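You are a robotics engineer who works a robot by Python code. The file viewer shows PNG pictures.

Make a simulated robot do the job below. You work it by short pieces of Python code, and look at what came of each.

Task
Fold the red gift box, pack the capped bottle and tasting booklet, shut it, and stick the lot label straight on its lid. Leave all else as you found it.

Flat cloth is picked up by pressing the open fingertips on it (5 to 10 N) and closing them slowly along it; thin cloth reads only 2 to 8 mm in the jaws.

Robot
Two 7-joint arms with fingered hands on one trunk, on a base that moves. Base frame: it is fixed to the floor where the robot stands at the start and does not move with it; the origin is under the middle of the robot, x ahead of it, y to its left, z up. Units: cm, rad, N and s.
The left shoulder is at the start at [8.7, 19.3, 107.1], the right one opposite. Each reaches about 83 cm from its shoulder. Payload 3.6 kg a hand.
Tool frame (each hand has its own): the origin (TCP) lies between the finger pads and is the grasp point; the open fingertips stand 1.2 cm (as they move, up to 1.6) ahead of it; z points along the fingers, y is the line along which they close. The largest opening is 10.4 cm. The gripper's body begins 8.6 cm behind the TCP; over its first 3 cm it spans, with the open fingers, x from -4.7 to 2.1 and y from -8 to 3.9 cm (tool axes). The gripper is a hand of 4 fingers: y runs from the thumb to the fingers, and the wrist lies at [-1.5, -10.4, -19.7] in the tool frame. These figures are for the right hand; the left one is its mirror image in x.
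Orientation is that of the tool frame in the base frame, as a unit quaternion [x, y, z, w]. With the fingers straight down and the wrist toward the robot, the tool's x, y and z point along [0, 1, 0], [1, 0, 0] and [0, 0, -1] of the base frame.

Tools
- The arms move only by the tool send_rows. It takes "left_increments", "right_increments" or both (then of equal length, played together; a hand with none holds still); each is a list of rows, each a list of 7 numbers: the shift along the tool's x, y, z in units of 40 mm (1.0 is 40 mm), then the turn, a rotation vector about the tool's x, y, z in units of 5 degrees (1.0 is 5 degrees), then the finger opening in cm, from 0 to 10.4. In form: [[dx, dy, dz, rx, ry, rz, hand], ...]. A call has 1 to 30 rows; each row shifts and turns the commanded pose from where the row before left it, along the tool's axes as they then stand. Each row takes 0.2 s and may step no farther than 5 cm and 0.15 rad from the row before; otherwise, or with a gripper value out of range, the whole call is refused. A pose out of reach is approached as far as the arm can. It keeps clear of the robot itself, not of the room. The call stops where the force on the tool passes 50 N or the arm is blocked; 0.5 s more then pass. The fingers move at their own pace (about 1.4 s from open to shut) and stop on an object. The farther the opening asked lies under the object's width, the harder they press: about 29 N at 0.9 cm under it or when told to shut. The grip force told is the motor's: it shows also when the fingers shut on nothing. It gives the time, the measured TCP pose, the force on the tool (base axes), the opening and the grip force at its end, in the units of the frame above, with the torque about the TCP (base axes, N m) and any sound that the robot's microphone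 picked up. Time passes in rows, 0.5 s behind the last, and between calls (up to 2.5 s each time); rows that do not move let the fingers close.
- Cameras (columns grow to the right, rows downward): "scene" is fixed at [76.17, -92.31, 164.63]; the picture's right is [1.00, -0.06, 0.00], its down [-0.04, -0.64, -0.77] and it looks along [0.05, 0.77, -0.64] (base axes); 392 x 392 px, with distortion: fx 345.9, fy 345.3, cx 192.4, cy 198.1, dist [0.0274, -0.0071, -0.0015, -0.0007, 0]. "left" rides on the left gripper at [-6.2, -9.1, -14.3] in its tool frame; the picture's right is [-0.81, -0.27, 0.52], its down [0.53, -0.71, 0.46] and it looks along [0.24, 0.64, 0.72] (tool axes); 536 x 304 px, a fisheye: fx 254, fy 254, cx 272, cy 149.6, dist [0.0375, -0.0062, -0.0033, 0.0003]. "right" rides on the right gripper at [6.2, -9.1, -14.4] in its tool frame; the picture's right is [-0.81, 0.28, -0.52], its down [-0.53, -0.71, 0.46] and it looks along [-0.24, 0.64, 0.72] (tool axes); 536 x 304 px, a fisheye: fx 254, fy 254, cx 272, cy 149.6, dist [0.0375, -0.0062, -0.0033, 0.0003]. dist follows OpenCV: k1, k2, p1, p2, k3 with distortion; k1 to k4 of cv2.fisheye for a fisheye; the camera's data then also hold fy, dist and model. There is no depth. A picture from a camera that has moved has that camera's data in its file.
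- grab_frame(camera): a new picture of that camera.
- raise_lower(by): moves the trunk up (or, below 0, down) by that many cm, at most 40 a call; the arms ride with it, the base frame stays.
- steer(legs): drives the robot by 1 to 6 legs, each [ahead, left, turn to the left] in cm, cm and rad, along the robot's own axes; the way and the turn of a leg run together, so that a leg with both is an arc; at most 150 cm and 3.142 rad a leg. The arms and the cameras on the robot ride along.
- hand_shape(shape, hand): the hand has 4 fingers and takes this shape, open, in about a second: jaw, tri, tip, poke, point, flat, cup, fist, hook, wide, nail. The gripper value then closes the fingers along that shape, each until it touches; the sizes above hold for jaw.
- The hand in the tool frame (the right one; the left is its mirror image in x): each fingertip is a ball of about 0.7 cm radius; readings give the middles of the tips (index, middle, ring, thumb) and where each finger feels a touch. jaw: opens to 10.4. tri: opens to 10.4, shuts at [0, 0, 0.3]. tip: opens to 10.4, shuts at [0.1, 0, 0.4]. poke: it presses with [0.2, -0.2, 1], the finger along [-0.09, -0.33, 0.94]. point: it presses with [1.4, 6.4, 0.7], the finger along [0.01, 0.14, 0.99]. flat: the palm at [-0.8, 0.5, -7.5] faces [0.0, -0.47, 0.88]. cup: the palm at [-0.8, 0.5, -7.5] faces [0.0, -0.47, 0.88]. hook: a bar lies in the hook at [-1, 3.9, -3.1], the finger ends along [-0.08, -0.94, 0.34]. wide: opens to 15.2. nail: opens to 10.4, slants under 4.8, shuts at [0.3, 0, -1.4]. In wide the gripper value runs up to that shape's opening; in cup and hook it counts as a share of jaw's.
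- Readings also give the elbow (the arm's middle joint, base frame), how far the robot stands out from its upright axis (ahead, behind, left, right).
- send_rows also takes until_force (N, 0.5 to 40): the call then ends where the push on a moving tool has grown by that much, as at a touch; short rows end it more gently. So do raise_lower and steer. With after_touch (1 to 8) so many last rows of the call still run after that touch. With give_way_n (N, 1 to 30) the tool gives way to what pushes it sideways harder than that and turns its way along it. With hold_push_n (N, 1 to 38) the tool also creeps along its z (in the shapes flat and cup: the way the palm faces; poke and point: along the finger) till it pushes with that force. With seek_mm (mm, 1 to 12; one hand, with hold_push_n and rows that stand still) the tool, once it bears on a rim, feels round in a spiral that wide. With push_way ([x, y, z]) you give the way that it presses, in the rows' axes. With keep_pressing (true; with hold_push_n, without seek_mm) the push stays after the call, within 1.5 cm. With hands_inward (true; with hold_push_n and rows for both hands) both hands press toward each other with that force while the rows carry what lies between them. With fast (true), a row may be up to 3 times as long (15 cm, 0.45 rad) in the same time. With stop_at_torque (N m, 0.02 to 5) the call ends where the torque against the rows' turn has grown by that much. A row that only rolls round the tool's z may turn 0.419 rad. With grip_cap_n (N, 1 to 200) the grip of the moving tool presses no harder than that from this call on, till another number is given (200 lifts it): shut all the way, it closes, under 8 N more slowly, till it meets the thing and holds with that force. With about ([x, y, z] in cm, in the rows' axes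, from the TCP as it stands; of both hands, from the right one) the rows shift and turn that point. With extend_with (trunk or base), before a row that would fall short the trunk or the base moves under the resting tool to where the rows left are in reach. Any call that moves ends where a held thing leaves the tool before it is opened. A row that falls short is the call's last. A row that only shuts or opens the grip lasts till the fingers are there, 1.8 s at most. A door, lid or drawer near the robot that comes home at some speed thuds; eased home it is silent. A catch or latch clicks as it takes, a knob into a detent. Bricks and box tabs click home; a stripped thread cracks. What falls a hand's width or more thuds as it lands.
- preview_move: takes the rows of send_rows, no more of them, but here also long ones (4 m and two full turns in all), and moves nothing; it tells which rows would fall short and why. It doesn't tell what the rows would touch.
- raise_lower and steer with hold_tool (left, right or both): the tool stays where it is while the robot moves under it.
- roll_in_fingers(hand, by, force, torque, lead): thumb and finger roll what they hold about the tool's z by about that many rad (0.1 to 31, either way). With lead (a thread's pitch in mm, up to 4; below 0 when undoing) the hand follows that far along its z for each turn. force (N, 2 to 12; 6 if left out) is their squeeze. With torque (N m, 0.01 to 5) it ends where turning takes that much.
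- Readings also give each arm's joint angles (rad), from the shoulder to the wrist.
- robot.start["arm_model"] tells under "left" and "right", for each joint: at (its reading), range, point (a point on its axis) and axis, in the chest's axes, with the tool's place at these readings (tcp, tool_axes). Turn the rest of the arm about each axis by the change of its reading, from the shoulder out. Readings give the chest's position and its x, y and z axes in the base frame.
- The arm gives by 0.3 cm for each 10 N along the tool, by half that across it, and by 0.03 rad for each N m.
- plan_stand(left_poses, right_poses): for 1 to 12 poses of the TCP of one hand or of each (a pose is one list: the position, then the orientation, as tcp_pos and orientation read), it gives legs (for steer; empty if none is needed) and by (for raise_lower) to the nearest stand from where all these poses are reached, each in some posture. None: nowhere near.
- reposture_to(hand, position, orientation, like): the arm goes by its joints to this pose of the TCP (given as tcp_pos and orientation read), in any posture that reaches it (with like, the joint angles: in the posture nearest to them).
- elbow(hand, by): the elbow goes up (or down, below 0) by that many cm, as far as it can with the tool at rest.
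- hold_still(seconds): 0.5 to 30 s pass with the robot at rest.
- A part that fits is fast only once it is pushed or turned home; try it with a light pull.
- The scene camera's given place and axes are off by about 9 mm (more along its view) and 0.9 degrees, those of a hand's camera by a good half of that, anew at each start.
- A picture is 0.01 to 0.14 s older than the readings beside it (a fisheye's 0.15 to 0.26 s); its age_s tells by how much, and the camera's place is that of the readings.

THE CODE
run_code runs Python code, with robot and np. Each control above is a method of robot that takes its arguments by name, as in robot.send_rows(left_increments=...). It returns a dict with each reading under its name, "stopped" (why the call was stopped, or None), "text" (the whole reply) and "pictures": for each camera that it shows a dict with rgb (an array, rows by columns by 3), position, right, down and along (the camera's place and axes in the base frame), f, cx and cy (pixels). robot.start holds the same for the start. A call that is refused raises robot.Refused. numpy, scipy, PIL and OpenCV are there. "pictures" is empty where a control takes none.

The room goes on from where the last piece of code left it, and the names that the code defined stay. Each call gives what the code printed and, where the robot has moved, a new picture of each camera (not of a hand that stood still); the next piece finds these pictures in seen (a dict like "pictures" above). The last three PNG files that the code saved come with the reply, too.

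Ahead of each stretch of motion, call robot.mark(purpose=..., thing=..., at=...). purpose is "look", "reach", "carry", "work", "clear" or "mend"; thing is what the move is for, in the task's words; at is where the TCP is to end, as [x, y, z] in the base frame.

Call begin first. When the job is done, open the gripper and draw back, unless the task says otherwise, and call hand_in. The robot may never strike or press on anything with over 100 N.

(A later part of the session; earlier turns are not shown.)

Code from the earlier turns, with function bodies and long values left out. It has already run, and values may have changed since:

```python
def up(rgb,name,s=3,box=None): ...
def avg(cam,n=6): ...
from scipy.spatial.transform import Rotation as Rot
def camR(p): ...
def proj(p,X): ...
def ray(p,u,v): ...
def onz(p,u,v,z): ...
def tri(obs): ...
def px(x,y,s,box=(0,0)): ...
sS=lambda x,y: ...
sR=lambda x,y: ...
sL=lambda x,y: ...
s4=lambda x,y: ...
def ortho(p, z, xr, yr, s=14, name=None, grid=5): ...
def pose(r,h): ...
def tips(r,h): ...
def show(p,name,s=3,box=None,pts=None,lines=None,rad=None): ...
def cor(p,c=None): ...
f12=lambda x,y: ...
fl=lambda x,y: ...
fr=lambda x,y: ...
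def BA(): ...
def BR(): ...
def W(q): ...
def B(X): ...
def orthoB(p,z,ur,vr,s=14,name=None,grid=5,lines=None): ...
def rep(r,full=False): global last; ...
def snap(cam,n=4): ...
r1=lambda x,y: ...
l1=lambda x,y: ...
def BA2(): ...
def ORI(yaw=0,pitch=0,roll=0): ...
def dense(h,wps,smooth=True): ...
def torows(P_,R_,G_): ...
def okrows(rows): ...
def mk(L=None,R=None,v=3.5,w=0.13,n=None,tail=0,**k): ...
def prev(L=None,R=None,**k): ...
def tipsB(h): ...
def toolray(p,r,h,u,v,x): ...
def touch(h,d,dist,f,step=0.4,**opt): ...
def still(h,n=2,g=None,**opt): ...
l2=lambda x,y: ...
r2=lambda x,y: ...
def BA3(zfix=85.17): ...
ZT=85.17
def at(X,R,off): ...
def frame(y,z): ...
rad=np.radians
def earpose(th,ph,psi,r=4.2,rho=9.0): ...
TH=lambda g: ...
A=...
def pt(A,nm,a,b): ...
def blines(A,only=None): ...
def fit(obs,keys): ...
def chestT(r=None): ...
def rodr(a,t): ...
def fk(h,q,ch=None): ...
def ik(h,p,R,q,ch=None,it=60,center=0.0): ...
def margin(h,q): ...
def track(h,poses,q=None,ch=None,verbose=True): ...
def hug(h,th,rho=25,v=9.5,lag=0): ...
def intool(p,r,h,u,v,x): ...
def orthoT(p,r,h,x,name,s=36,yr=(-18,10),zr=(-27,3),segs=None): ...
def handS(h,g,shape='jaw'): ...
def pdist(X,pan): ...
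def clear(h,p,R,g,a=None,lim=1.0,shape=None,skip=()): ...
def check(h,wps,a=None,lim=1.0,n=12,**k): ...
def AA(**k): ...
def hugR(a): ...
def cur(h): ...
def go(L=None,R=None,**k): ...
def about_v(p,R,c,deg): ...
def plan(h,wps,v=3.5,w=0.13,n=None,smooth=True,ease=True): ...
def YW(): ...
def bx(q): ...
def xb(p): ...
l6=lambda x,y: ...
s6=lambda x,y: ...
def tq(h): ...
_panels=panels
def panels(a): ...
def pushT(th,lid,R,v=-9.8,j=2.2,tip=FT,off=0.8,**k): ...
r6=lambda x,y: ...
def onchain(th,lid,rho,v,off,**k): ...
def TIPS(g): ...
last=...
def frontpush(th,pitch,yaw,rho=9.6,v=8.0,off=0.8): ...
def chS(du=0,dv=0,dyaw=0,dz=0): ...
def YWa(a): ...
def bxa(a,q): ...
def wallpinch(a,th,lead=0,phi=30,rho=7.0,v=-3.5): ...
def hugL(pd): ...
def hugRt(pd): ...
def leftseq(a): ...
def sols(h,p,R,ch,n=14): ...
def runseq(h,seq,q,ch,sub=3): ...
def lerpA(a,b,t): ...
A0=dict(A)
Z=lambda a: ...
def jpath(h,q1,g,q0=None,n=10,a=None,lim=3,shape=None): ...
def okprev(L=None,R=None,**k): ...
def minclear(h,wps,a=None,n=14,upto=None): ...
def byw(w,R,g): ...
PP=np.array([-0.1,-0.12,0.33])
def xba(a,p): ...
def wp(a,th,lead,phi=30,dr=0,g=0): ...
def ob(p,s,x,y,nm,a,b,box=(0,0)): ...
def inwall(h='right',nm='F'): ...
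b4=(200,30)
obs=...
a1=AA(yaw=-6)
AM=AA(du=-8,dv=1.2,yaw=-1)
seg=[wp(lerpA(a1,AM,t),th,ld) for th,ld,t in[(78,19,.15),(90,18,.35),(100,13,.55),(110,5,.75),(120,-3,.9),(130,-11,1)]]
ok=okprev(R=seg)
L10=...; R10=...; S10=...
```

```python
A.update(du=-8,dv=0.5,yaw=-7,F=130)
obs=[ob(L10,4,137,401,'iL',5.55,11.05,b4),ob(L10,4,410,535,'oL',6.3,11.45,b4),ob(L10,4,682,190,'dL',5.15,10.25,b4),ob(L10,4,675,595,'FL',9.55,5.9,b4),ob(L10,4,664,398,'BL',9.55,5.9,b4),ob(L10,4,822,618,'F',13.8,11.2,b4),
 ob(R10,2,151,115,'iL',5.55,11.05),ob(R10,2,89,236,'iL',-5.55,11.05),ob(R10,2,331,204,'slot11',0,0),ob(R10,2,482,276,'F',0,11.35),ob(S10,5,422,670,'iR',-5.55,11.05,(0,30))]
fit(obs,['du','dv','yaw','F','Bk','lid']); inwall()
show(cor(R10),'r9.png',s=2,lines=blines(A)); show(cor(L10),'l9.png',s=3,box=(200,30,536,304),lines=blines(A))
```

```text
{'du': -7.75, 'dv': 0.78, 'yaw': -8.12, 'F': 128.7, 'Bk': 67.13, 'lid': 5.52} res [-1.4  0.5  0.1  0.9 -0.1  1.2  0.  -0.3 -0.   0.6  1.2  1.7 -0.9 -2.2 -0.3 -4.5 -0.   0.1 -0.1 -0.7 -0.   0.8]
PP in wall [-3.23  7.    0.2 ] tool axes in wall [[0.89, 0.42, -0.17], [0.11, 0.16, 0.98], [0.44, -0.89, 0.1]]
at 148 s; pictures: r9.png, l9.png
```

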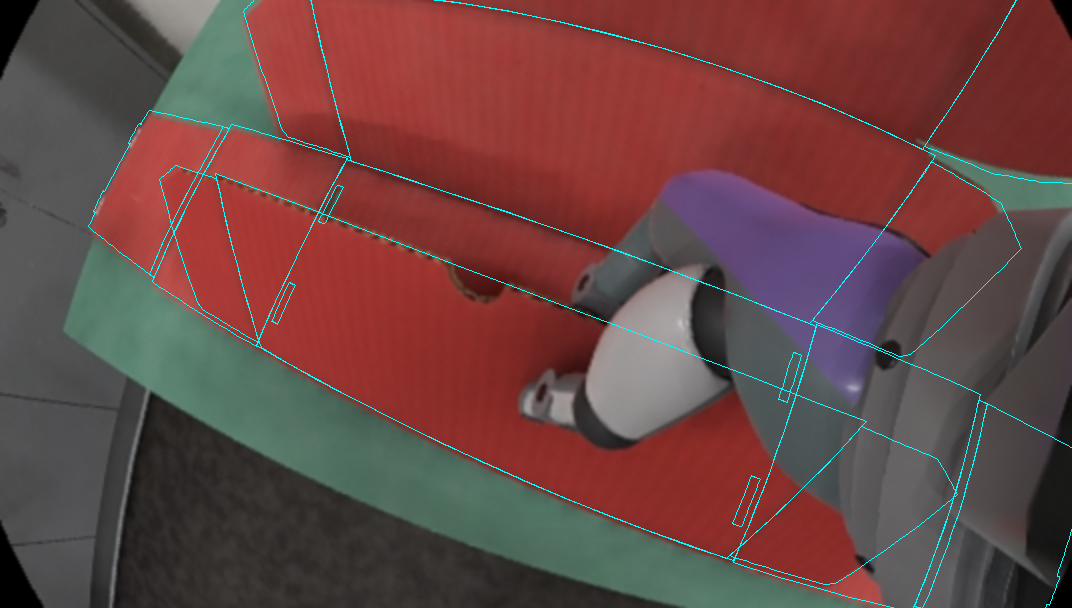

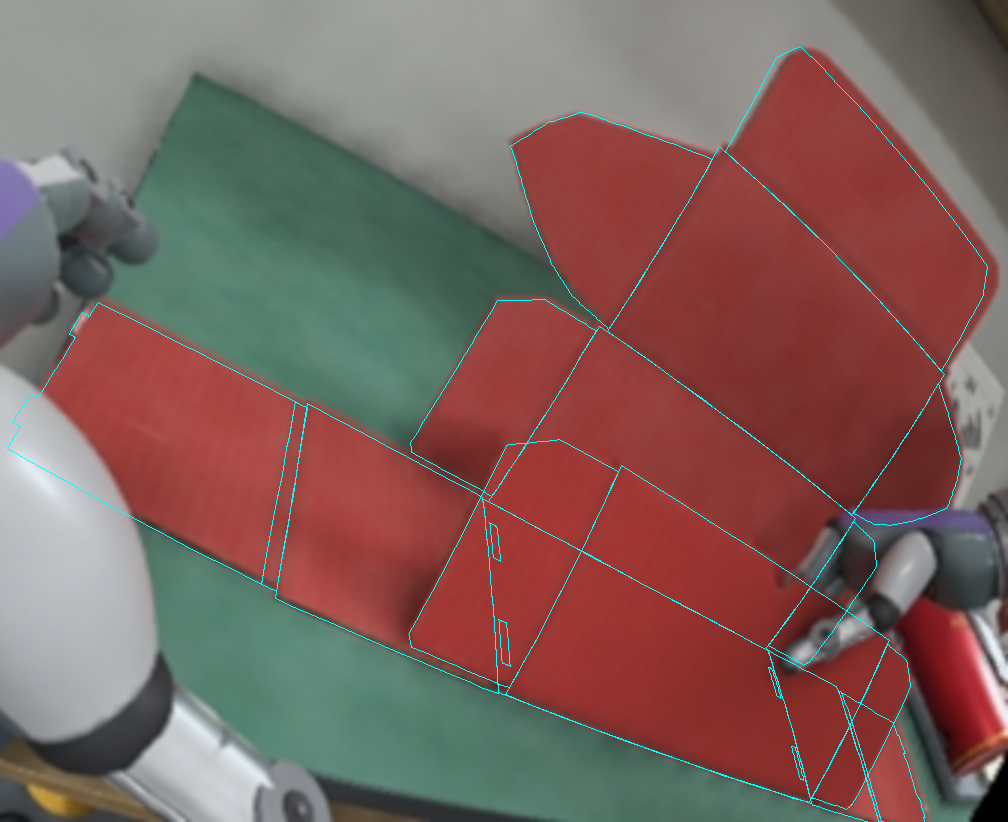

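```python
def panT(a,nm):
    o,x,y,_=panels(a)[nm]; return o,Rot.from_matrix(np.array([x,y,np.cross(x,y)]).T)
def relto(h,nm,a=None):
    p,R=cur(h); o,Q=panT(a or A,nm); return Q.inv().apply(p-o),Q.inv()*R
def held(rel,a,nm,dz=0,g=0):
    o,Q=panT(a,nm); return (o+Q.apply(rel[0])+[0,0,dz],Q*rel[1],g)
REL=relto('right','F'); AT=AA(du=-5.5,dv=4,yaw=20,F=88); a0=dict(A)
def mid(t,F): a=lerpA(a0,AT,t); a['F']=F; return a
seg=[held(REL,mid(t,F),'F',dz) for t,F,dz in[(0,118,.05),(.08,106,.2),(.3,96,.35),(.6,90,.4),(.85,88,.4),(1,88,.35)]]
ok=okprev(R=seg); print(ok)
if ok[0]:
    r=go(R=seg,v=1.6,w=0.07,mark=('carry','red gift box'))
    print(last['right_fingertips'],tq('right'))
    a=dict(AT)
    R10=snap('right'); L10=snap('left'); S10=snap('scene')
    show(cor(R10),'r9.png',s=2.5,lines=blines(a)); show(cor(L10),'l9.png',s=4,box=(200,0,536,304),lines=blines(a)); show(cor(S10),'s9.png',s=5,box=(0,30,180,200),lines=blines(a))
```

```text
(True, 9, 'every row is in reach')
t 151.8 stopped: None
left B [-16.72  33.94  95.28] z [ 0.32 -0.81 -0.5 ] y [ 0.93  0.38 -0.  ] F [ 0.84  0.38 -0.1 ] w 15.17 g 0.0 q [-0.557, 1.487, 1.056, 1.887, 2.059, -0.393, 0.637]
right B [-10.04  -1.02  92.54] z [-0.03  0.46 -0.89] y [0.88 0.44 0.2 ] F [ 0.46 -0.44  0.7 ] w 0.01 g 29.1 q [1.705, 0.583, -0.908, 1.653, 1.232, -1.028, 0.496]
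  | right_touch: [[0.76, 0.2, 0.5], [-0.95, -0.08, 0.26], [-2.6, -0.37, -0.2], [0.09, -0.22, 0.19]]
  | right joints allow a turn about the tool's z of: [2.443, -1.571]
  | stops so far: 1, the hardest at 55 N
[[0.63, 0.57, 0.5], [-1.11, 0.42, 0.23], [-2.7, 0.28, -0.25], [0.22, -0.61, 0.34]] [ 0.05 -0.03 -0.07]
at 152 s; pictures: scene, right, r9.png, l9.png, s9.png
```

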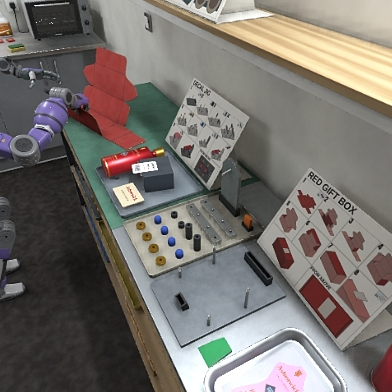

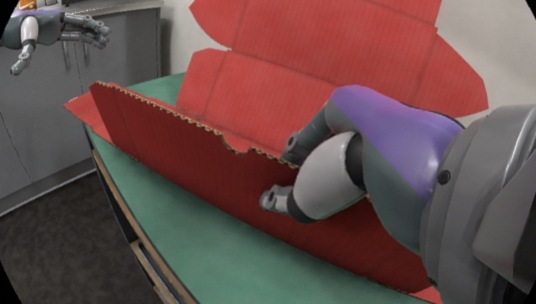

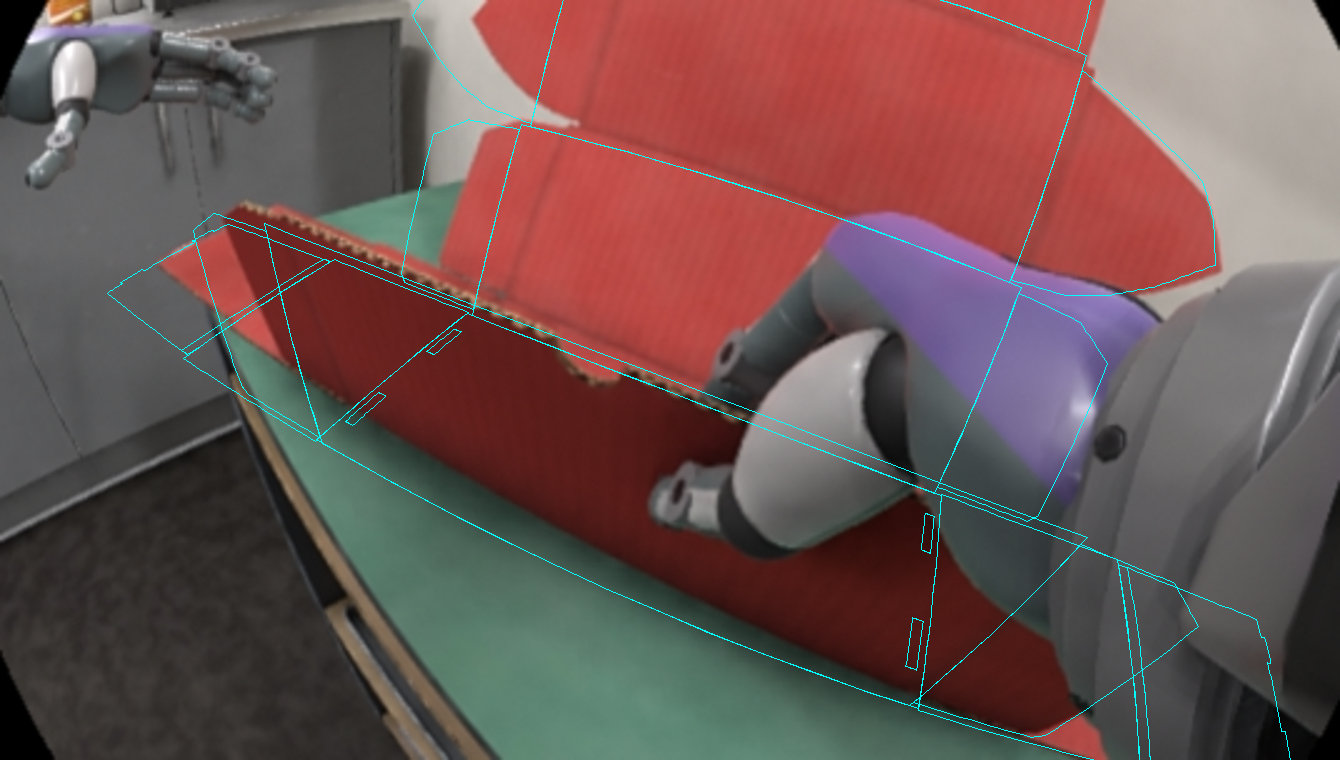

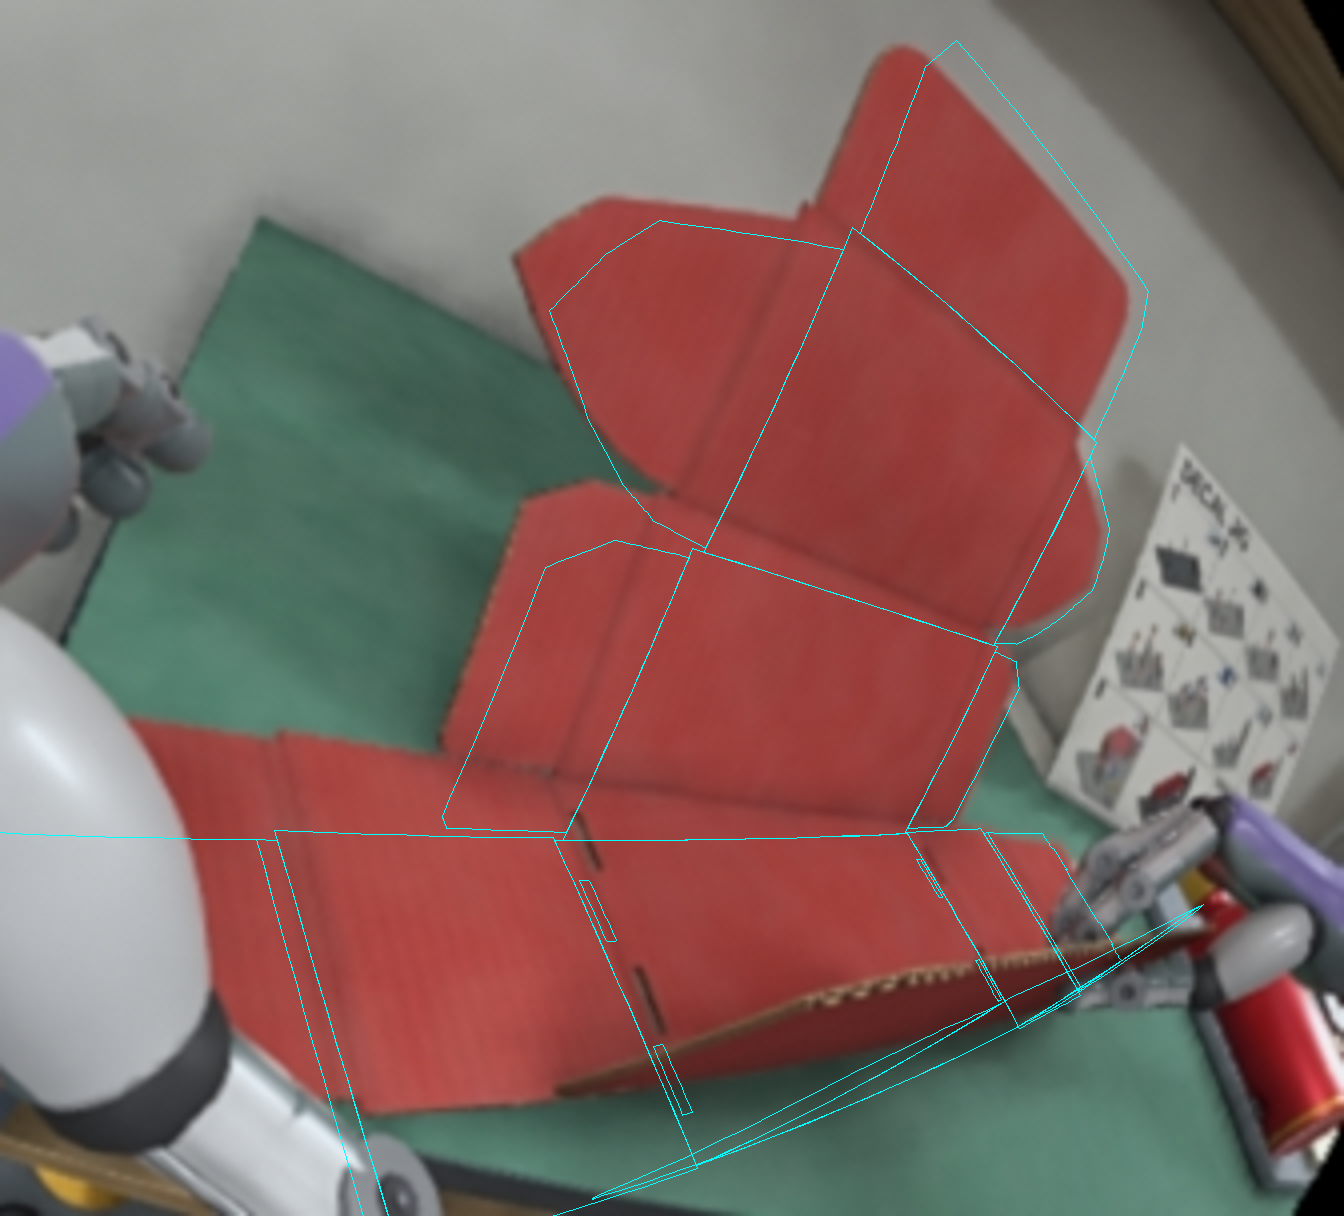

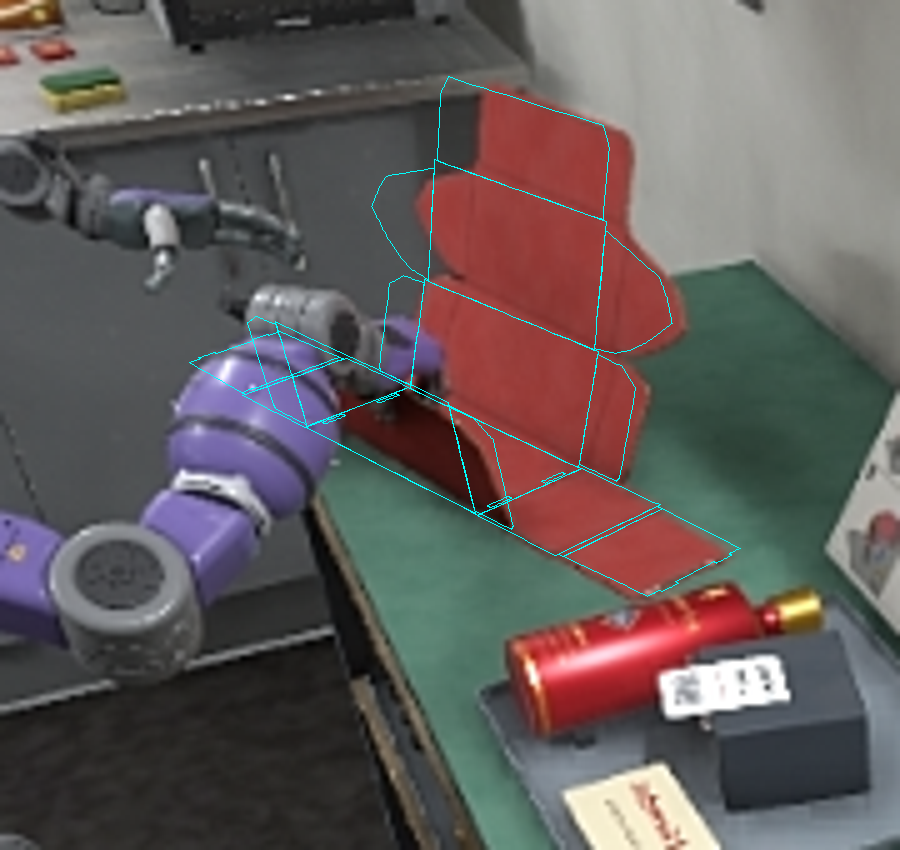

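```python
def panels(a):
    P=_panels(a); y=rad(a['yaw']); U=np.array([np.cos(y),np.sin(y),0]);V=np.array([-np.sin(y),np.cos(y),0]); O=np.array([a['du'],a['dv'],ZT])
    if a.get('roll',0) or a.get('pitch',0) or a.get('dz',0):
        Q=Rot.from_rotvec(U*rad(a.get('roll',0))+V*rad(a.get('pitch',0))); d=np.array([0,0,a.get('dz',0)])
        P={k:(O+d+Q.apply(o-O),Q.apply(x),Q.apply(y_),ol) for k,(o,x,y_,ol) in P.items()}
    return P
A.update(du=-4.5,dv=3.5,yaw=14,F=80,pitch=0.0,dz=0.0,roll=0.0)
bb=(200,0)
obs=[ob(L10,4,279,733,'oL',6.3,11.45,bb),ob(L10,4,367,1112,'oL',-6.3,11.45,bb),ob(L10,4,514,258,'dL',5.15,10.25,bb),ob(L10,4,524,499,'BL',9.55,5.9,bb),ob(L10,4,588,841,'slot11',0,0,bb),ob(L10,4,651,1000,'slot1-1',0,0,bb),ob(L10,4,556,1088,'FL',.5,5.7,bb),ob(L10,4,805,1000,'FL',9.55,5.9,bb),ob(L10,4,805,203,'lid',13.18,11.9,bb),ob(L10,4,936,862,'slot-11',0,0,bb),
 ob(R10,2.5,160,266,'iL',-5.55,11.05),ob(R10,2.5,226,226,'FL',9.55,5.9),ob(R10,2.5,472,18,'dL',5.15,10.25),ob(R10,2.5,1221,268,'dR',5.15,10.25),ob(R10,2.5,595,364,'F',0,11.35),ob(R10,2.5,1093,70,'lid',-13.18,11.9),ob(S10,5,734,554,'iR',5.55,11.05,(0,30)),ob(S10,5,641,598,'iR',-5.55,11.05,(0,30))]
fit(obs,['du','dv','yaw','F','Bk','lid','pitch','roll','dz']); inwall()
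show(cor(R10),'r9.png',s=2,lines=blines(A)); show(cor(L10),'l9.png',s=3,box=(200,0,536,304),lines=blines(A))
```

```text
{'du': -3.5, 'dv': 4.07, 'yaw': 15.76, 'F': 78.04, 'Bk': 62.1, 'lid': 8.03, 'pitch': -0.58, 'roll': -0.37, 'dz': 0.11} res [-0.2  0.  -1.   0.9  0.1  1.  -0.4 -0.3 -0.9 -0.  -1.2  0.  -0.5  1.5  0.9  4.1 -1.1 -0.4 -1.3 -0.1  1.1 -0.5 -0.8 -1.9  1.9 -0.5  2.4  0.5  1.4
 -0.4  4.1 -0.6  1.1 -0.5 -0.  -0.1]
PP in wall [-3.13  7.11  0.02] tool axes in wall [[0.87, 0.46, -0.16], [0.18, -0.01, 0.98], [0.45, -0.89, -0.1]]
at 152 s; pictures: r9.png, l9.png
```

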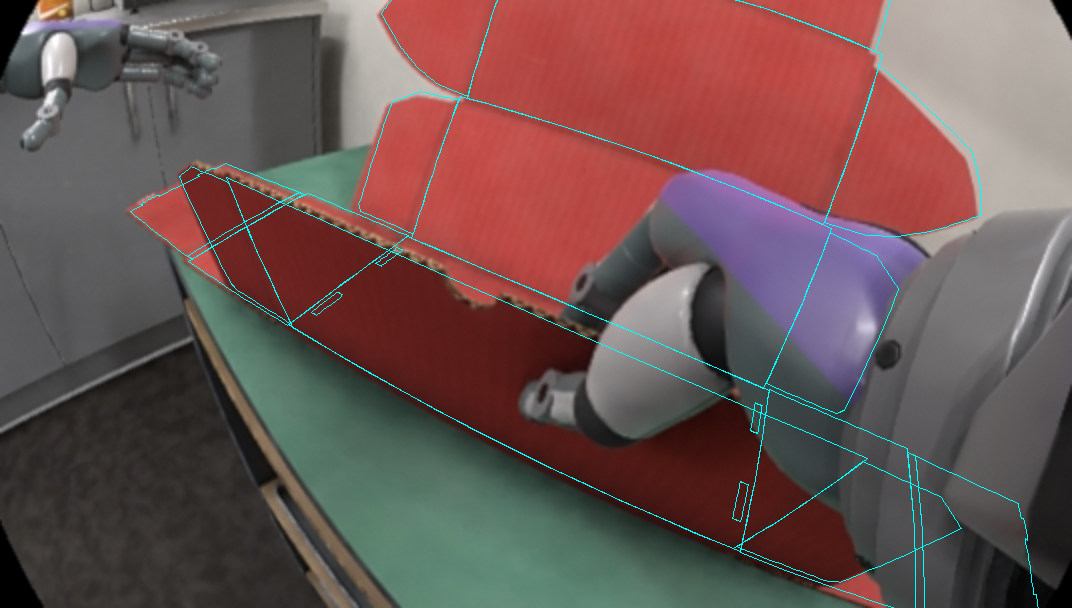

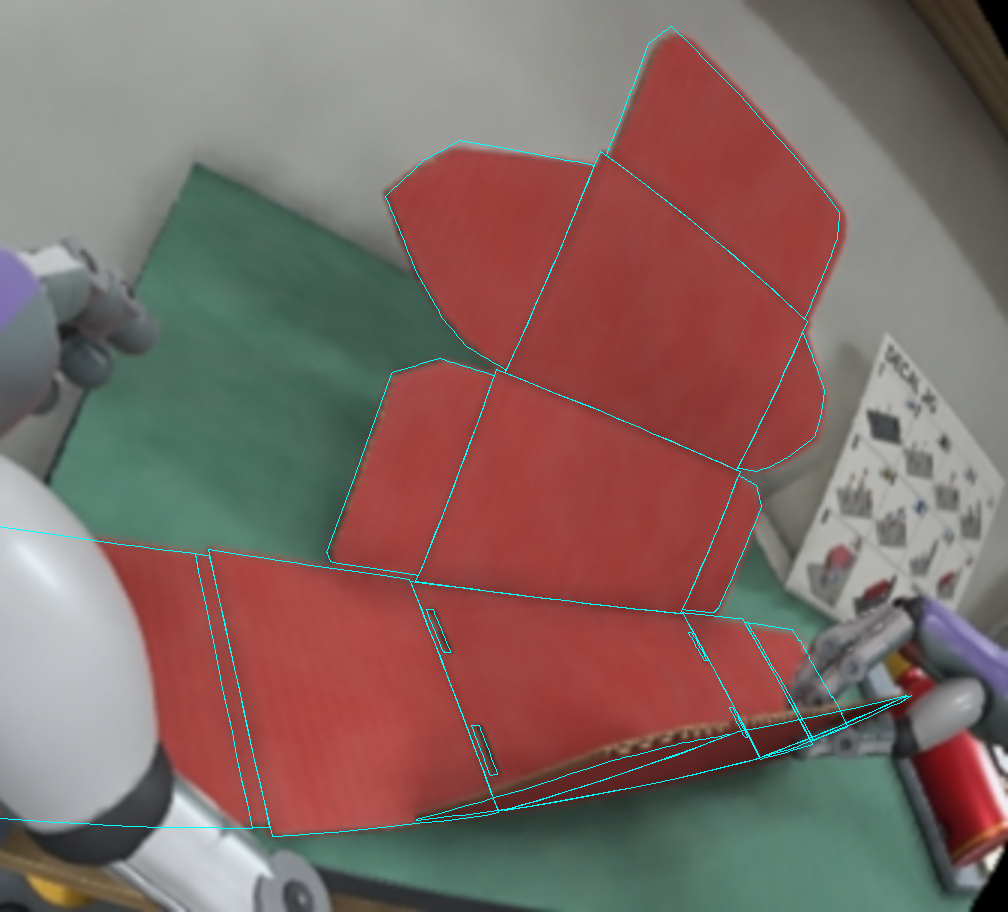

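```python
REL=relto('right','F'); AT=AA(du=-5.3,dv=5.8,yaw=22,F=86,pitch=0,roll=0,dz=0)
seg=[held(REL,AT,'F',0.15)]
r=go(R=seg,v=1.2,w=0.05,mark=('carry','red gift box'))
p,R=cur('right'); robot.mark(purpose='work',thing='red gift box',at=[round(float(x),1) for x in W(p)])
r=still('right',6,hold_push_n=8,push_way=[float(x) for x in R.inv().apply([0,0,-1])],keep_pressing=True); print(tq('right'))
A.update(du=-5,dv=5.8,yaw=21,F=84,pitch=0,roll=0,dz=0)
R10=snap('right'); L10=snap('left'); S10=snap('scene')
show(cor(R10),'r9.png',s=2.5,lines=blines(A)); show(cor(L10),'l9.png',s=4,box=(200,0,536,304),lines=blines(A)); show(cor(S10),'s9.png',s=5,box=(0,30,180,200),lines=blines(A))
```

```text
t 153.4 stopped: None
left B [-16.71  33.92  95.28] z [ 0.32 -0.81 -0.5 ] y [ 0.93  0.38 -0.  ] F [ 0.83 -0.83  0.2 ] w 15.17 g 0.0 q [-0.557, 1.487, 1.056, 1.887, 2.059, -0.393, 0.637]
right B [-10.27   0.28  92.76] z [-0.2   0.41 -0.89] y [0.84 0.54 0.06] F [-0.15  0.62  0.5 ] w 0.01 g 28.9 q [1.796, 0.476, -0.922, 1.454, 1.403, -1.18, 0.358]
  | right_touch: [[0.7, 0.24, 0.56], [-1.02, -0.05, 0.46], [-2.56, -0.24, -0.13], [-0.01, -0.16, 0.14]]
  | right joints allow a turn about the tool's z of: [2.094, -1.222]
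  | stops so far: 1, the hardest at 55 N
t 154.8 stopped: None
left B [-16.77  33.93  95.3 ] z [ 0.32 -0.81 -0.5 ] y [ 0.93  0.37 -0.  ] F [-0.27  0.13 -1.3 ] w 15.17 g 0.1 q [-0.557, 1.487, 1.056, 1.885, 2.061, -0.393, 0.635]
right B [-10.34   0.26  92.4 ] z [-0.2   0.42 -0.89] y [0.84 0.54 0.06] F [-1.05 -1.06  8.2 ] w 0.01 g 28.8 q [1.787, 0.478, -0.92, 1.459, 1.398, -1.171, 0.356]
  | left_mean force: [-0.11, 0.19, 0.05]
  | right_mean force: [0.02, -0.81, 6.02]
  | right_still pressing with: 8
  | right_touch: [[0.67, 0.2, 0.46], [-0.99, 0.03, 0.44], [-2.56, -0.27, -0.15], [0.07, -0.14, 0.14]]
  | right joints allow a turn about the tool's z of: [2.094, -1.222]
  | stops so far: 1, the hardest at 55 N
[ 0.03 -0.11 -0.1 ]
at 155 s; pictures: scene, right, r9.png, l9.png, s9.png
```

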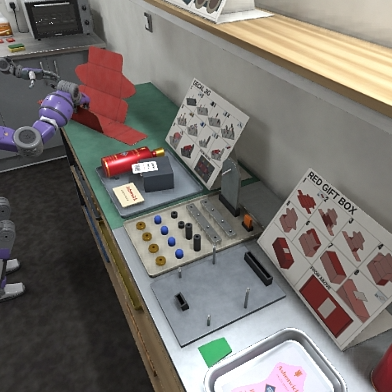

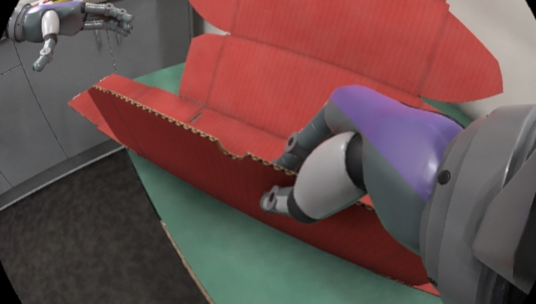

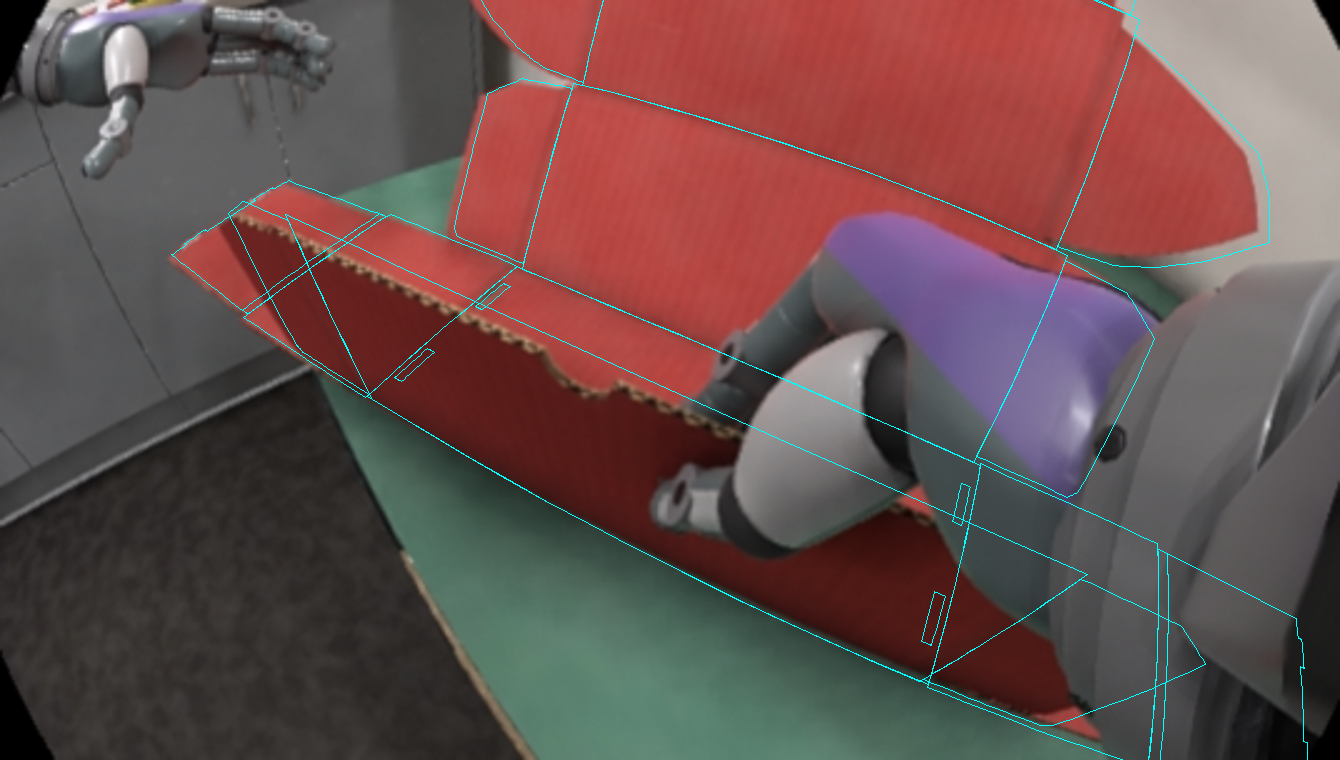

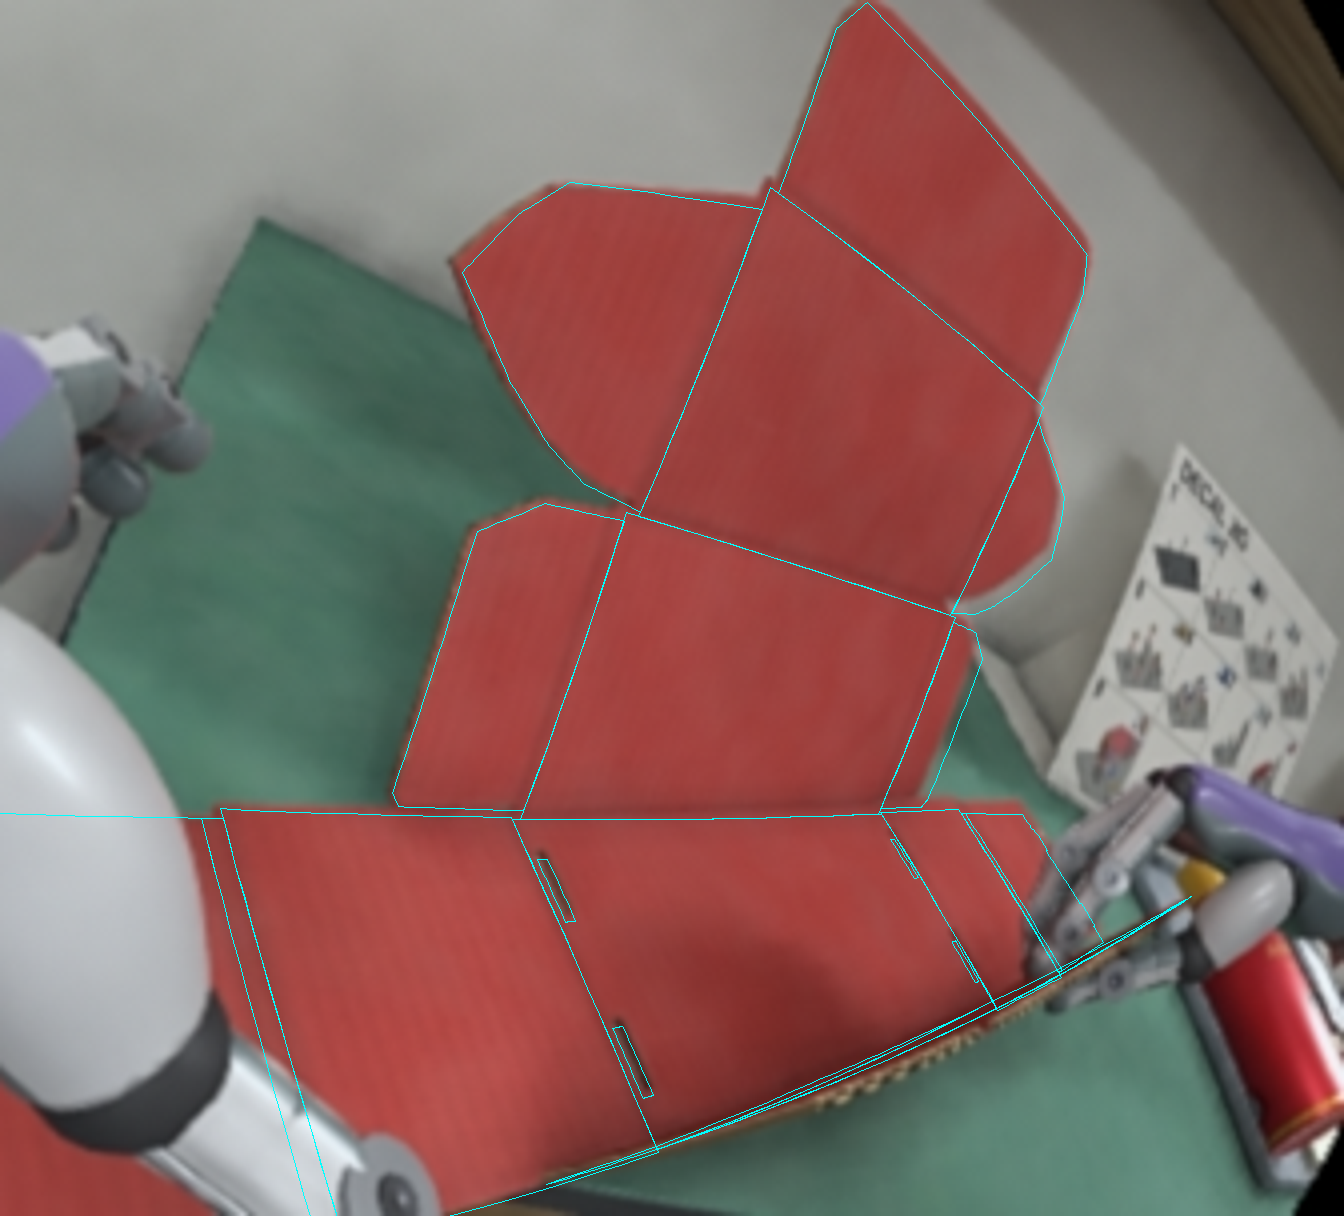

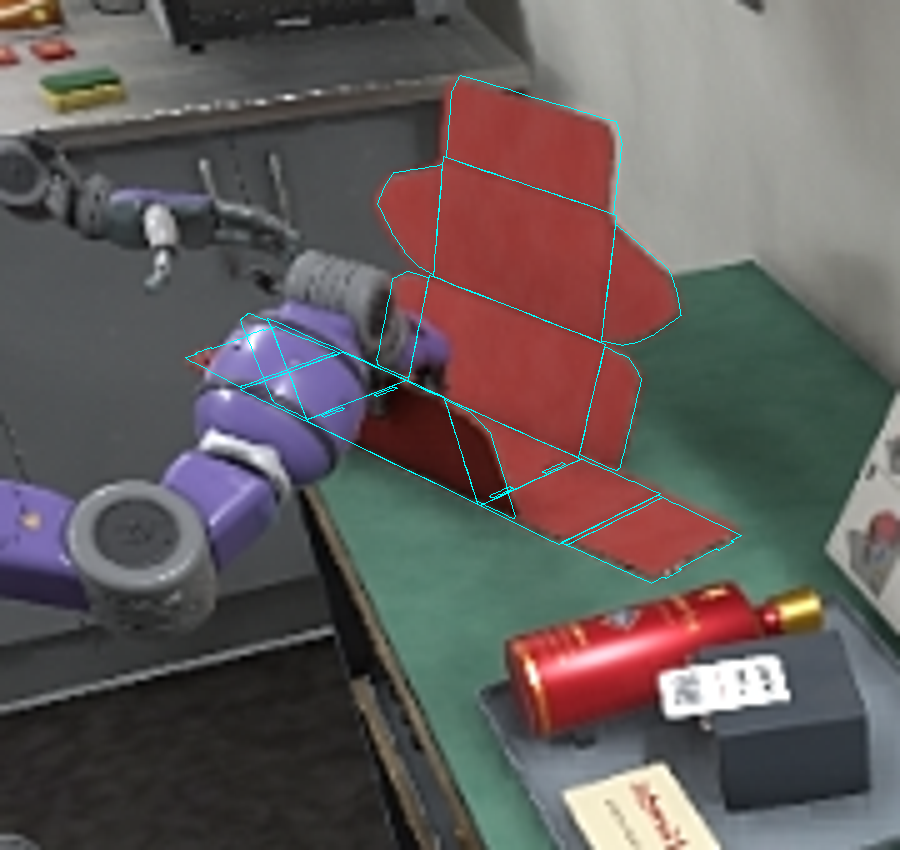

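```python
obs=[ob(L10,4,217,803,'oL',6.3,11.45,bb),ob(L10,4,451,261,'dL',5.15,10.25,bb),ob(L10,4,470,528,'BL',9.55,5.9,bb),ob(L10,4,557,885,'slot11',0,0,bb),ob(L10,4,634,1057,'slot1-1',0,0,bb),ob(L10,4,820,1102,'FL',9.55,5.9,bb),ob(L10,4,768,180,'lid',13.18,11.9,bb),ob(L10,4,903,850,'slot-11',0,0,bb),
 ob(R10,2.5,170,259,'iL',-5.55,11.05),ob(R10,2.5,220,224,'FL',9.55,5.9),ob(R10,2.5,1258,230,'dR',5.15,10.25),ob(R10,2.5,585,372,'F',0,11.35),ob(R10,2.5,485,297,'slot11',0,0),ob(R10,2.5,484,95,'BL',9.55,5.9),ob(S10,5,738,535,'iR',5.55,11.05,(0,30)),ob(S10,5,650,580,'iR',-5.55,11.05,(0,30))]
fit(obs,['du','dv','yaw','F','Bk','lid']); inwall()
show(cor(R10),'r9.png',s=2,lines=blines(A))
def wideTips(g):
    "tip centres in the tool frame (right hand; mirror x for the left): index, middle, ring, thumb"
    zz=np.interp(g,[0,4,8,10.4,13,15.2],[.35,.45,.4,.25,-.55,-1.45]); y=g/2+.72
    return np.array([[.62,y,zz],[-1.1,y,zz],[-2.77,y,zz-.3],[0,-y,zz-.08]])
def twopt(h,T,F,zdir,a=None):
    "hand pose that puts the thumb tip at T and the index tip at F (box-local), fingers roughly along zdir"
    a=a or A; T=np.array(T,float);F=np.array(F,float); d=F-T; L_=np.linalg.norm(d); g=float(np.clip(np.sqrt(max(L_**2-.38,2.1))-1.44,0,15.2))
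    tp=wideTips(g)*([-1,1,1] if h=='left' else 1); dl=tp[0]-tp[3]
    Rq,_=Rot.align_vectors([d/L_,np.array(zdir,float)/np.linalg.norm(zdir)],[dl/np.linalg.norm(dl),[0,0,1]],weights=[np.inf,1])
    R=YWa(a)*Rq; return (bxa(a,(T+F)/2)-R.apply((tp[0]+tp[3])/2),R,g)
def earpt(nm,ph,a_,r_,off=.78,**k):
    a=AA(**{nm:ph},**k); o,b,e,_=panels(a)[nm]; n=np.cross(b,e); w=panels(a)[nm[0]]; 
    sv=1 if nm[1]=='L' else -1; V=YWa(a).apply([0,sv,0]); nw=np.cross(w[1],w[2]); nw*=np.sign(nw@(bxa(a,[0,0,8])-w[0]))
    out=np.sin(rad(ph))*V-np.cos(rad(ph))*nw
    return xba(a,o+a_*b+r_*e+off*out)
for ph in(0,30,60,90,110,125): print(ph,earpt('FL',ph,4.2,4.5),earpt('BL',ph,3.8,4.5))
```

```text
{'du': -4.75, 'dv': 6.03, 'yaw': 21.71, 'F': 79.94, 'Bk': 61.87, 'lid': 8.73} res [-0.7  1.4  0.7  1.9 -0.3  0.  -1.4  0.5 -1.1  0.3  0.4  1.8 -1.1  0.6 -1.   0.4 -0.  -1.3 -0.5 -0.9  1.6  1.8  0.2 -0.8  3.  -1.2  0.8 -1.   1.6
 -0.7  1.6 -0.1]
PP in wall [-3.25  6.99 -0.01] tool axes in wall [[0.87, 0.48, -0.11], [0.19, -0.12, 0.98], [0.45, -0.87, -0.19]]
0 [-7.7 18.3  4. ] [ 8.68 18.3   2.98]
30 [-5.38 18.09  4.41] [ 6.6  18.09  4.09]
60 [-3.48 16.73  4.75] [ 4.9  16.73  5.  ]
90 [-2.5  14.58  4.92] [ 4.02 14.58  5.47]
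110 [-2.51 12.99  4.92] [ 4.03 12.99  5.47]
125 [-2.86 11.86  4.86] [ 4.35 11.86  5.3 ]
at 155 s; pictures: r9.png
```

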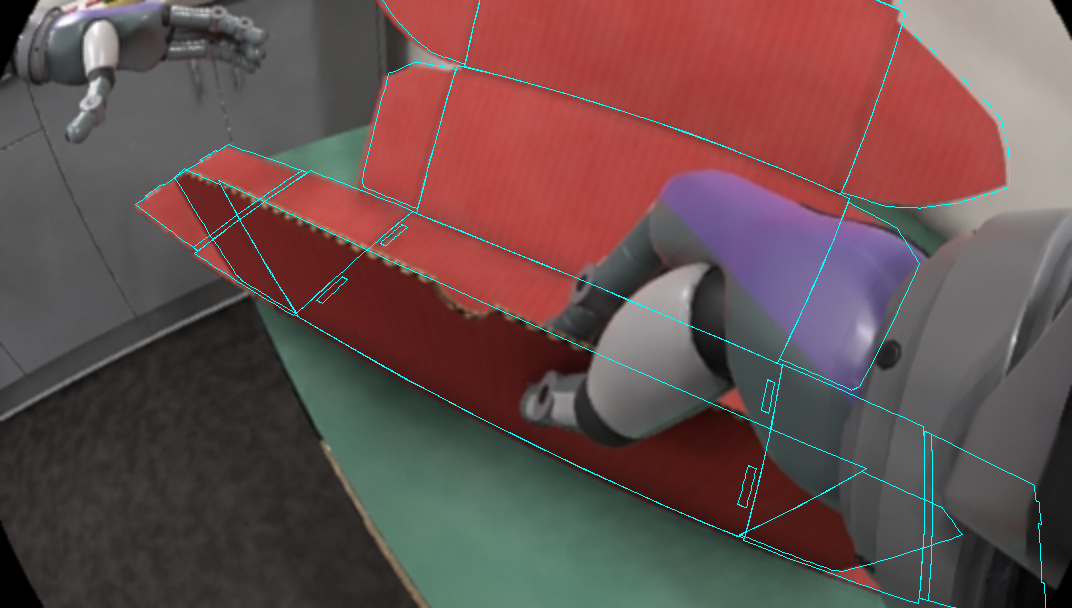

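```python
zd=[0,-np.cos(rad(35)),-np.sin(rad(35))]
tw=lambda T,F:twopt('left',T,F,zd)
wE0=[tw((-7.2,25,4.4),(9.3,23,5.2)),tw((-6.5,21.3,3.1),(9.9,18.7,3.9)),tw((-8.2,20.9,3.1),(8.2,18.3,3.9)),tw((-8.1,18.4,3.1),(7.9,18.2,3.9))]
phs=[(25,4.0),(45,3.3),(65,2.7),(85,2.4),(105,2.4),(126,2.5)]
wE1=[tw(earpt('FL',ph,2.8,4.5),earpt('BL',ph,a_,4.5)) for ph,a_ in phs]
for w,ph in zip(wE0+wE1,[0,0,0,0]+[x[0] for x in phs]):
    print(ph,xba(A,w[0]),round(w[2],1),clear('left',*w,AA(FL=ph,BL=ph),0.7))
print(okprev(L=wE0+wE1))
track('left',wE0+wE1)
```

```text
0 [ 0.97 22.97  3.69] 15.2 {}
0 [ 1.59 18.98  2.39] 15.2 {'BL:indextip': -0.5, 'table:ringtip': 0.6}
0 [-0.11 18.58  2.39] 15.2 {'BL:indextip': -0.6, 'BL:middletip': -0.3, 'table:ringtip': 0.6}
0 [-0.07 17.47  2.54] 14.6 {'FL:thumb': -0.6, 'FL:thumbtip': -0.5, 'BL:middletip': -0.8, 'BL:indextip': -0.4, 'BL:ringtip': 0.4, 'table:ringtip': 0.6}
25 [ 0.77 18.37  3.26] 11.1 {'FL:thumbtip': -0.0, 'FL:thumb': 0.1, 'BL:indextip': -0.5}
45 [ 0.65 18.    3.63] 8.1 {'FL:thumbtip': 0.1, 'BL:indextip': -0.0}
65 [ 0.56 16.9   3.75] 5.7 {'FL:thumbtip': 0.1, 'BL:indextip': 0.0}
85 [ 0.51 15.48  3.84] 4.3 {'FL:thumbtip': 0.1, 'BL:indextip': 0.1}
105 [ 0.52 13.9   3.88] 4.1 {'FL:thumbtip': 0.1, 'BL:indextip': 0.1}
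126 [ 0.52 12.29  3.78] 5.0 {'FL:thumbtip': 0.1, 'BL:indextip': 0.1, 'BL:middletip': 0.4}
(True, 15, 'every row is in reach')
left [-12.34  27.73  88.86] err 0.00 margin 0.45 [-0.71  1.78  0.97  1.79  2.2  -0.17  0.46] elbow [-53.33  49.49 108.29] wrist [-27.31  41.03  98.82]
left [-10.29  24.25  87.56] err 0.00 margin 0.31 [-0.84  1.89  1.08  1.74  2.12 -0.13  0.55] elbow [-49.85  48.2  107.85] wrist [-24.76  38.05  97.58]
left [-11.73  23.25  87.56] err 0.00 margin 0.45 [-0.7   1.89  0.91  1.82  1.85 -0.06  0.85] elbow [-50.26  48.34 109.05] wrist [-26.19  37.05  97.59]
left [-11.27  22.23  87.71] err 0.00 margin 0.31 [-0.26  2.26  0.19  1.93  2.28  0.42  0.82] elbow [-45.16  43.14 118.65] wrist [-27.63  33.89  97.55]
left [-10.83  23.38  88.43] err 0.00 margin 0.32 [-0.24  2.24  0.17  1.93  2.28  0.43  0.81] elbow [-45.71  43.49 118.74] wrist [-27.7   34.62  97.88]
left [-10.8   22.99  88.8 ] err 0.00 margin 0.30 [-0.22  2.27  0.16  1.94  2.32  0.45  0.79] elbow [-45.46  43.02 119.36] wrist [-27.76  34.08  98.26]
left [-10.48  21.94  88.92] err 0.00 margin 0.25 [-0.23  2.31  0.17  1.95  2.4   0.47  0.78] elbow [-44.59  42.03 119.98] wrist [-27.51  32.84  98.48]
left [-10.    20.6   89.01] err 0.00 margin 0.21 [-0.25  2.36  0.19  1.96  2.49  0.5   0.74] elbow [-43.57  40.96 120.37] wrist [-27.16  31.29  98.56]
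left [-9.41 19.14 89.05] err 0.00 margin 0.17 [-0.28  2.39  0.23  1.96  2.56  0.53  0.69] elbow [-42.61  40.08 120.35] wrist [-26.68  29.76  98.48]
left [-8.81 17.64 88.95] err 0.00 margin 0.13 [-0.3   2.43  0.26  1.94  2.6   0.52  0.69] elbow [-41.64  39.06 120.4 ] wrist [-25.85  28.46  98.57]
at 155 s; pictures: scene
```

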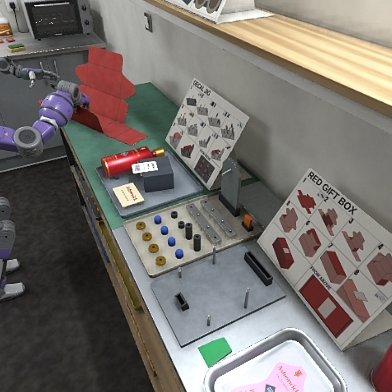

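```python
zd=[0,-np.cos(rad(28)),-np.sin(rad(28))]
wE0=[tw((-6.6,25,4.6),(9.9,23,5.4)),tw((-6.0,21.5,3.3),(10.4,19.0,4.1)),tw((-8.4,21.1,3.3),(8.0,18.5,4.1)),tw((-8.6,18.7,3.2),(7.3,18.3,4.1))]
phs=[(30,3.9),(48,3.3),(66,2.8),(85,2.5),(105,2.5),(126,2.6)]
wE1=[tw(earpt('FL',ph,2.9,4.5),earpt('BL',ph,a_,4.5)) for ph,a_ in phs]
for w,ph in zip(wE0+wE1,[0,0,10,20]+[x[0] for x in phs]):
    print(ph,xba(A,w[0]),round(w[2],1),clear('left',*w,AA(FL=ph*(ph>20),BL=ph),0.7))
W_=[wE0[0]]+[(*w,1.5) for w in wE0[1:]+wE1[:3]]
r=go(L=W_,v=2.5,mark=('work','red gift box'),tail=1,grip_cap_n=200)
def look3(a=None,lb=(200,0,536,304),ls=4,rb=None,rs=2.5,sb=(0,30,180,200),ss=5,ov=True):
    global RR,LL,SS
    a=a or A; RR=snap('right'); LL=snap('left'); SS=snap('scene'); ln=blines(a) if ov else None
    show(cor(RR),'r9.png',s=rs,box=rb,lines=ln); show(cor(LL),'l9.png',s=ls,box=lb,lines=ln); show(cor(SS),'s9.png',s=ss,box=sb,lines=ln)
look3(AA(FL=66,BL=66),lb=None,ls=2.5)
```

```text
0 [ 1.55 22.84  4.02] 15.2 {}
0 [ 2.07 19.11  2.72] 15.2 {'BL:indextip': 0.0, 'table:ringtip': 0.6}
10 [-0.34 18.66  2.72] 15.2 {'BL:indextip': -0.7, 'BL:middletip': 0.5, 'table:ringtip': 0.6}
20 [-0.63 17.59  2.82] 14.5 {'FL:thumb': -0.2, 'FL:thumbtip': -0.1, 'BL:indextip': -0.6, 'table:ringtip': 0.6}
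30 [ 0.74 18.42  3.48] 10.4 {'FL:thumbtip': -0.0, 'FL:thumb': 0.4, 'BL:indextip': -0.2, 'oL:ringtip': 0.6}
48 [ 0.66 17.86  3.69] 7.8 {'FL:thumbtip': 0.1, 'BL:indextip': -0.0, 'oL:ringtip': 0.6}
66 [ 0.58 16.83  3.79] 5.7 {'FL:thumbtip': 0.1, 'BL:indextip': 0.0, 'oL:ringtip': 0.7}
85 [ 0.53 15.47  3.87] 4.4 {'FL:thumbtip': 0.1, 'BL:indextip': 0.1}
105 [ 0.54 13.89  3.91] 4.2 {'FL:thumbtip': 0.1, 'BL:indextip': 0.1, 'BL:middletip': 0.6}
126 [ 0.54 12.28  3.81] 5.0 {'base:ringtip': 0.7, 'FL:thumbtip': 0.1, 'BL:indextip': 0.1, 'BL:middletip': 0.3}
t 158.7 stopped: None
left B [-10.48  21.94  88.87] z [ 0.38 -0.8  -0.47] y [0.91 0.41 0.04] F [-1.14  2.52  0.8 ] w 13.65 g 5.1 q [-0.59, 1.951, 0.717, 1.922, 2.601, 0.281, 0.281]
right B [-10.23   0.18  92.47] z [-0.2   0.41 -0.89] y [0.84 0.53 0.06] F [ 1.52 -3.59  8.2 ] w 0.01 g 29.1 q [1.787, 0.478, -0.92, 1.456, 1.396, -1.169, 0.356]
  | left_touch: [[-1.19, 6.3, -2.76], -, -, [0.03, -5.32, -2.86]]
  | right_still pressing with: 8
  | right_touch: [[0.64, 0.1, 0.48], [-1.05, -0.03, 0.51], [-2.55, -0.3, -0.09], [-0.06, -0.3, 0.18]]
  | left joints allow a turn about the tool's z of: [0.175, -2.967]
  | stops so far: 1, the hardest at 55 N
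at 159 s; pictures: scene, left, r9.png, l9.png, s9.png
```

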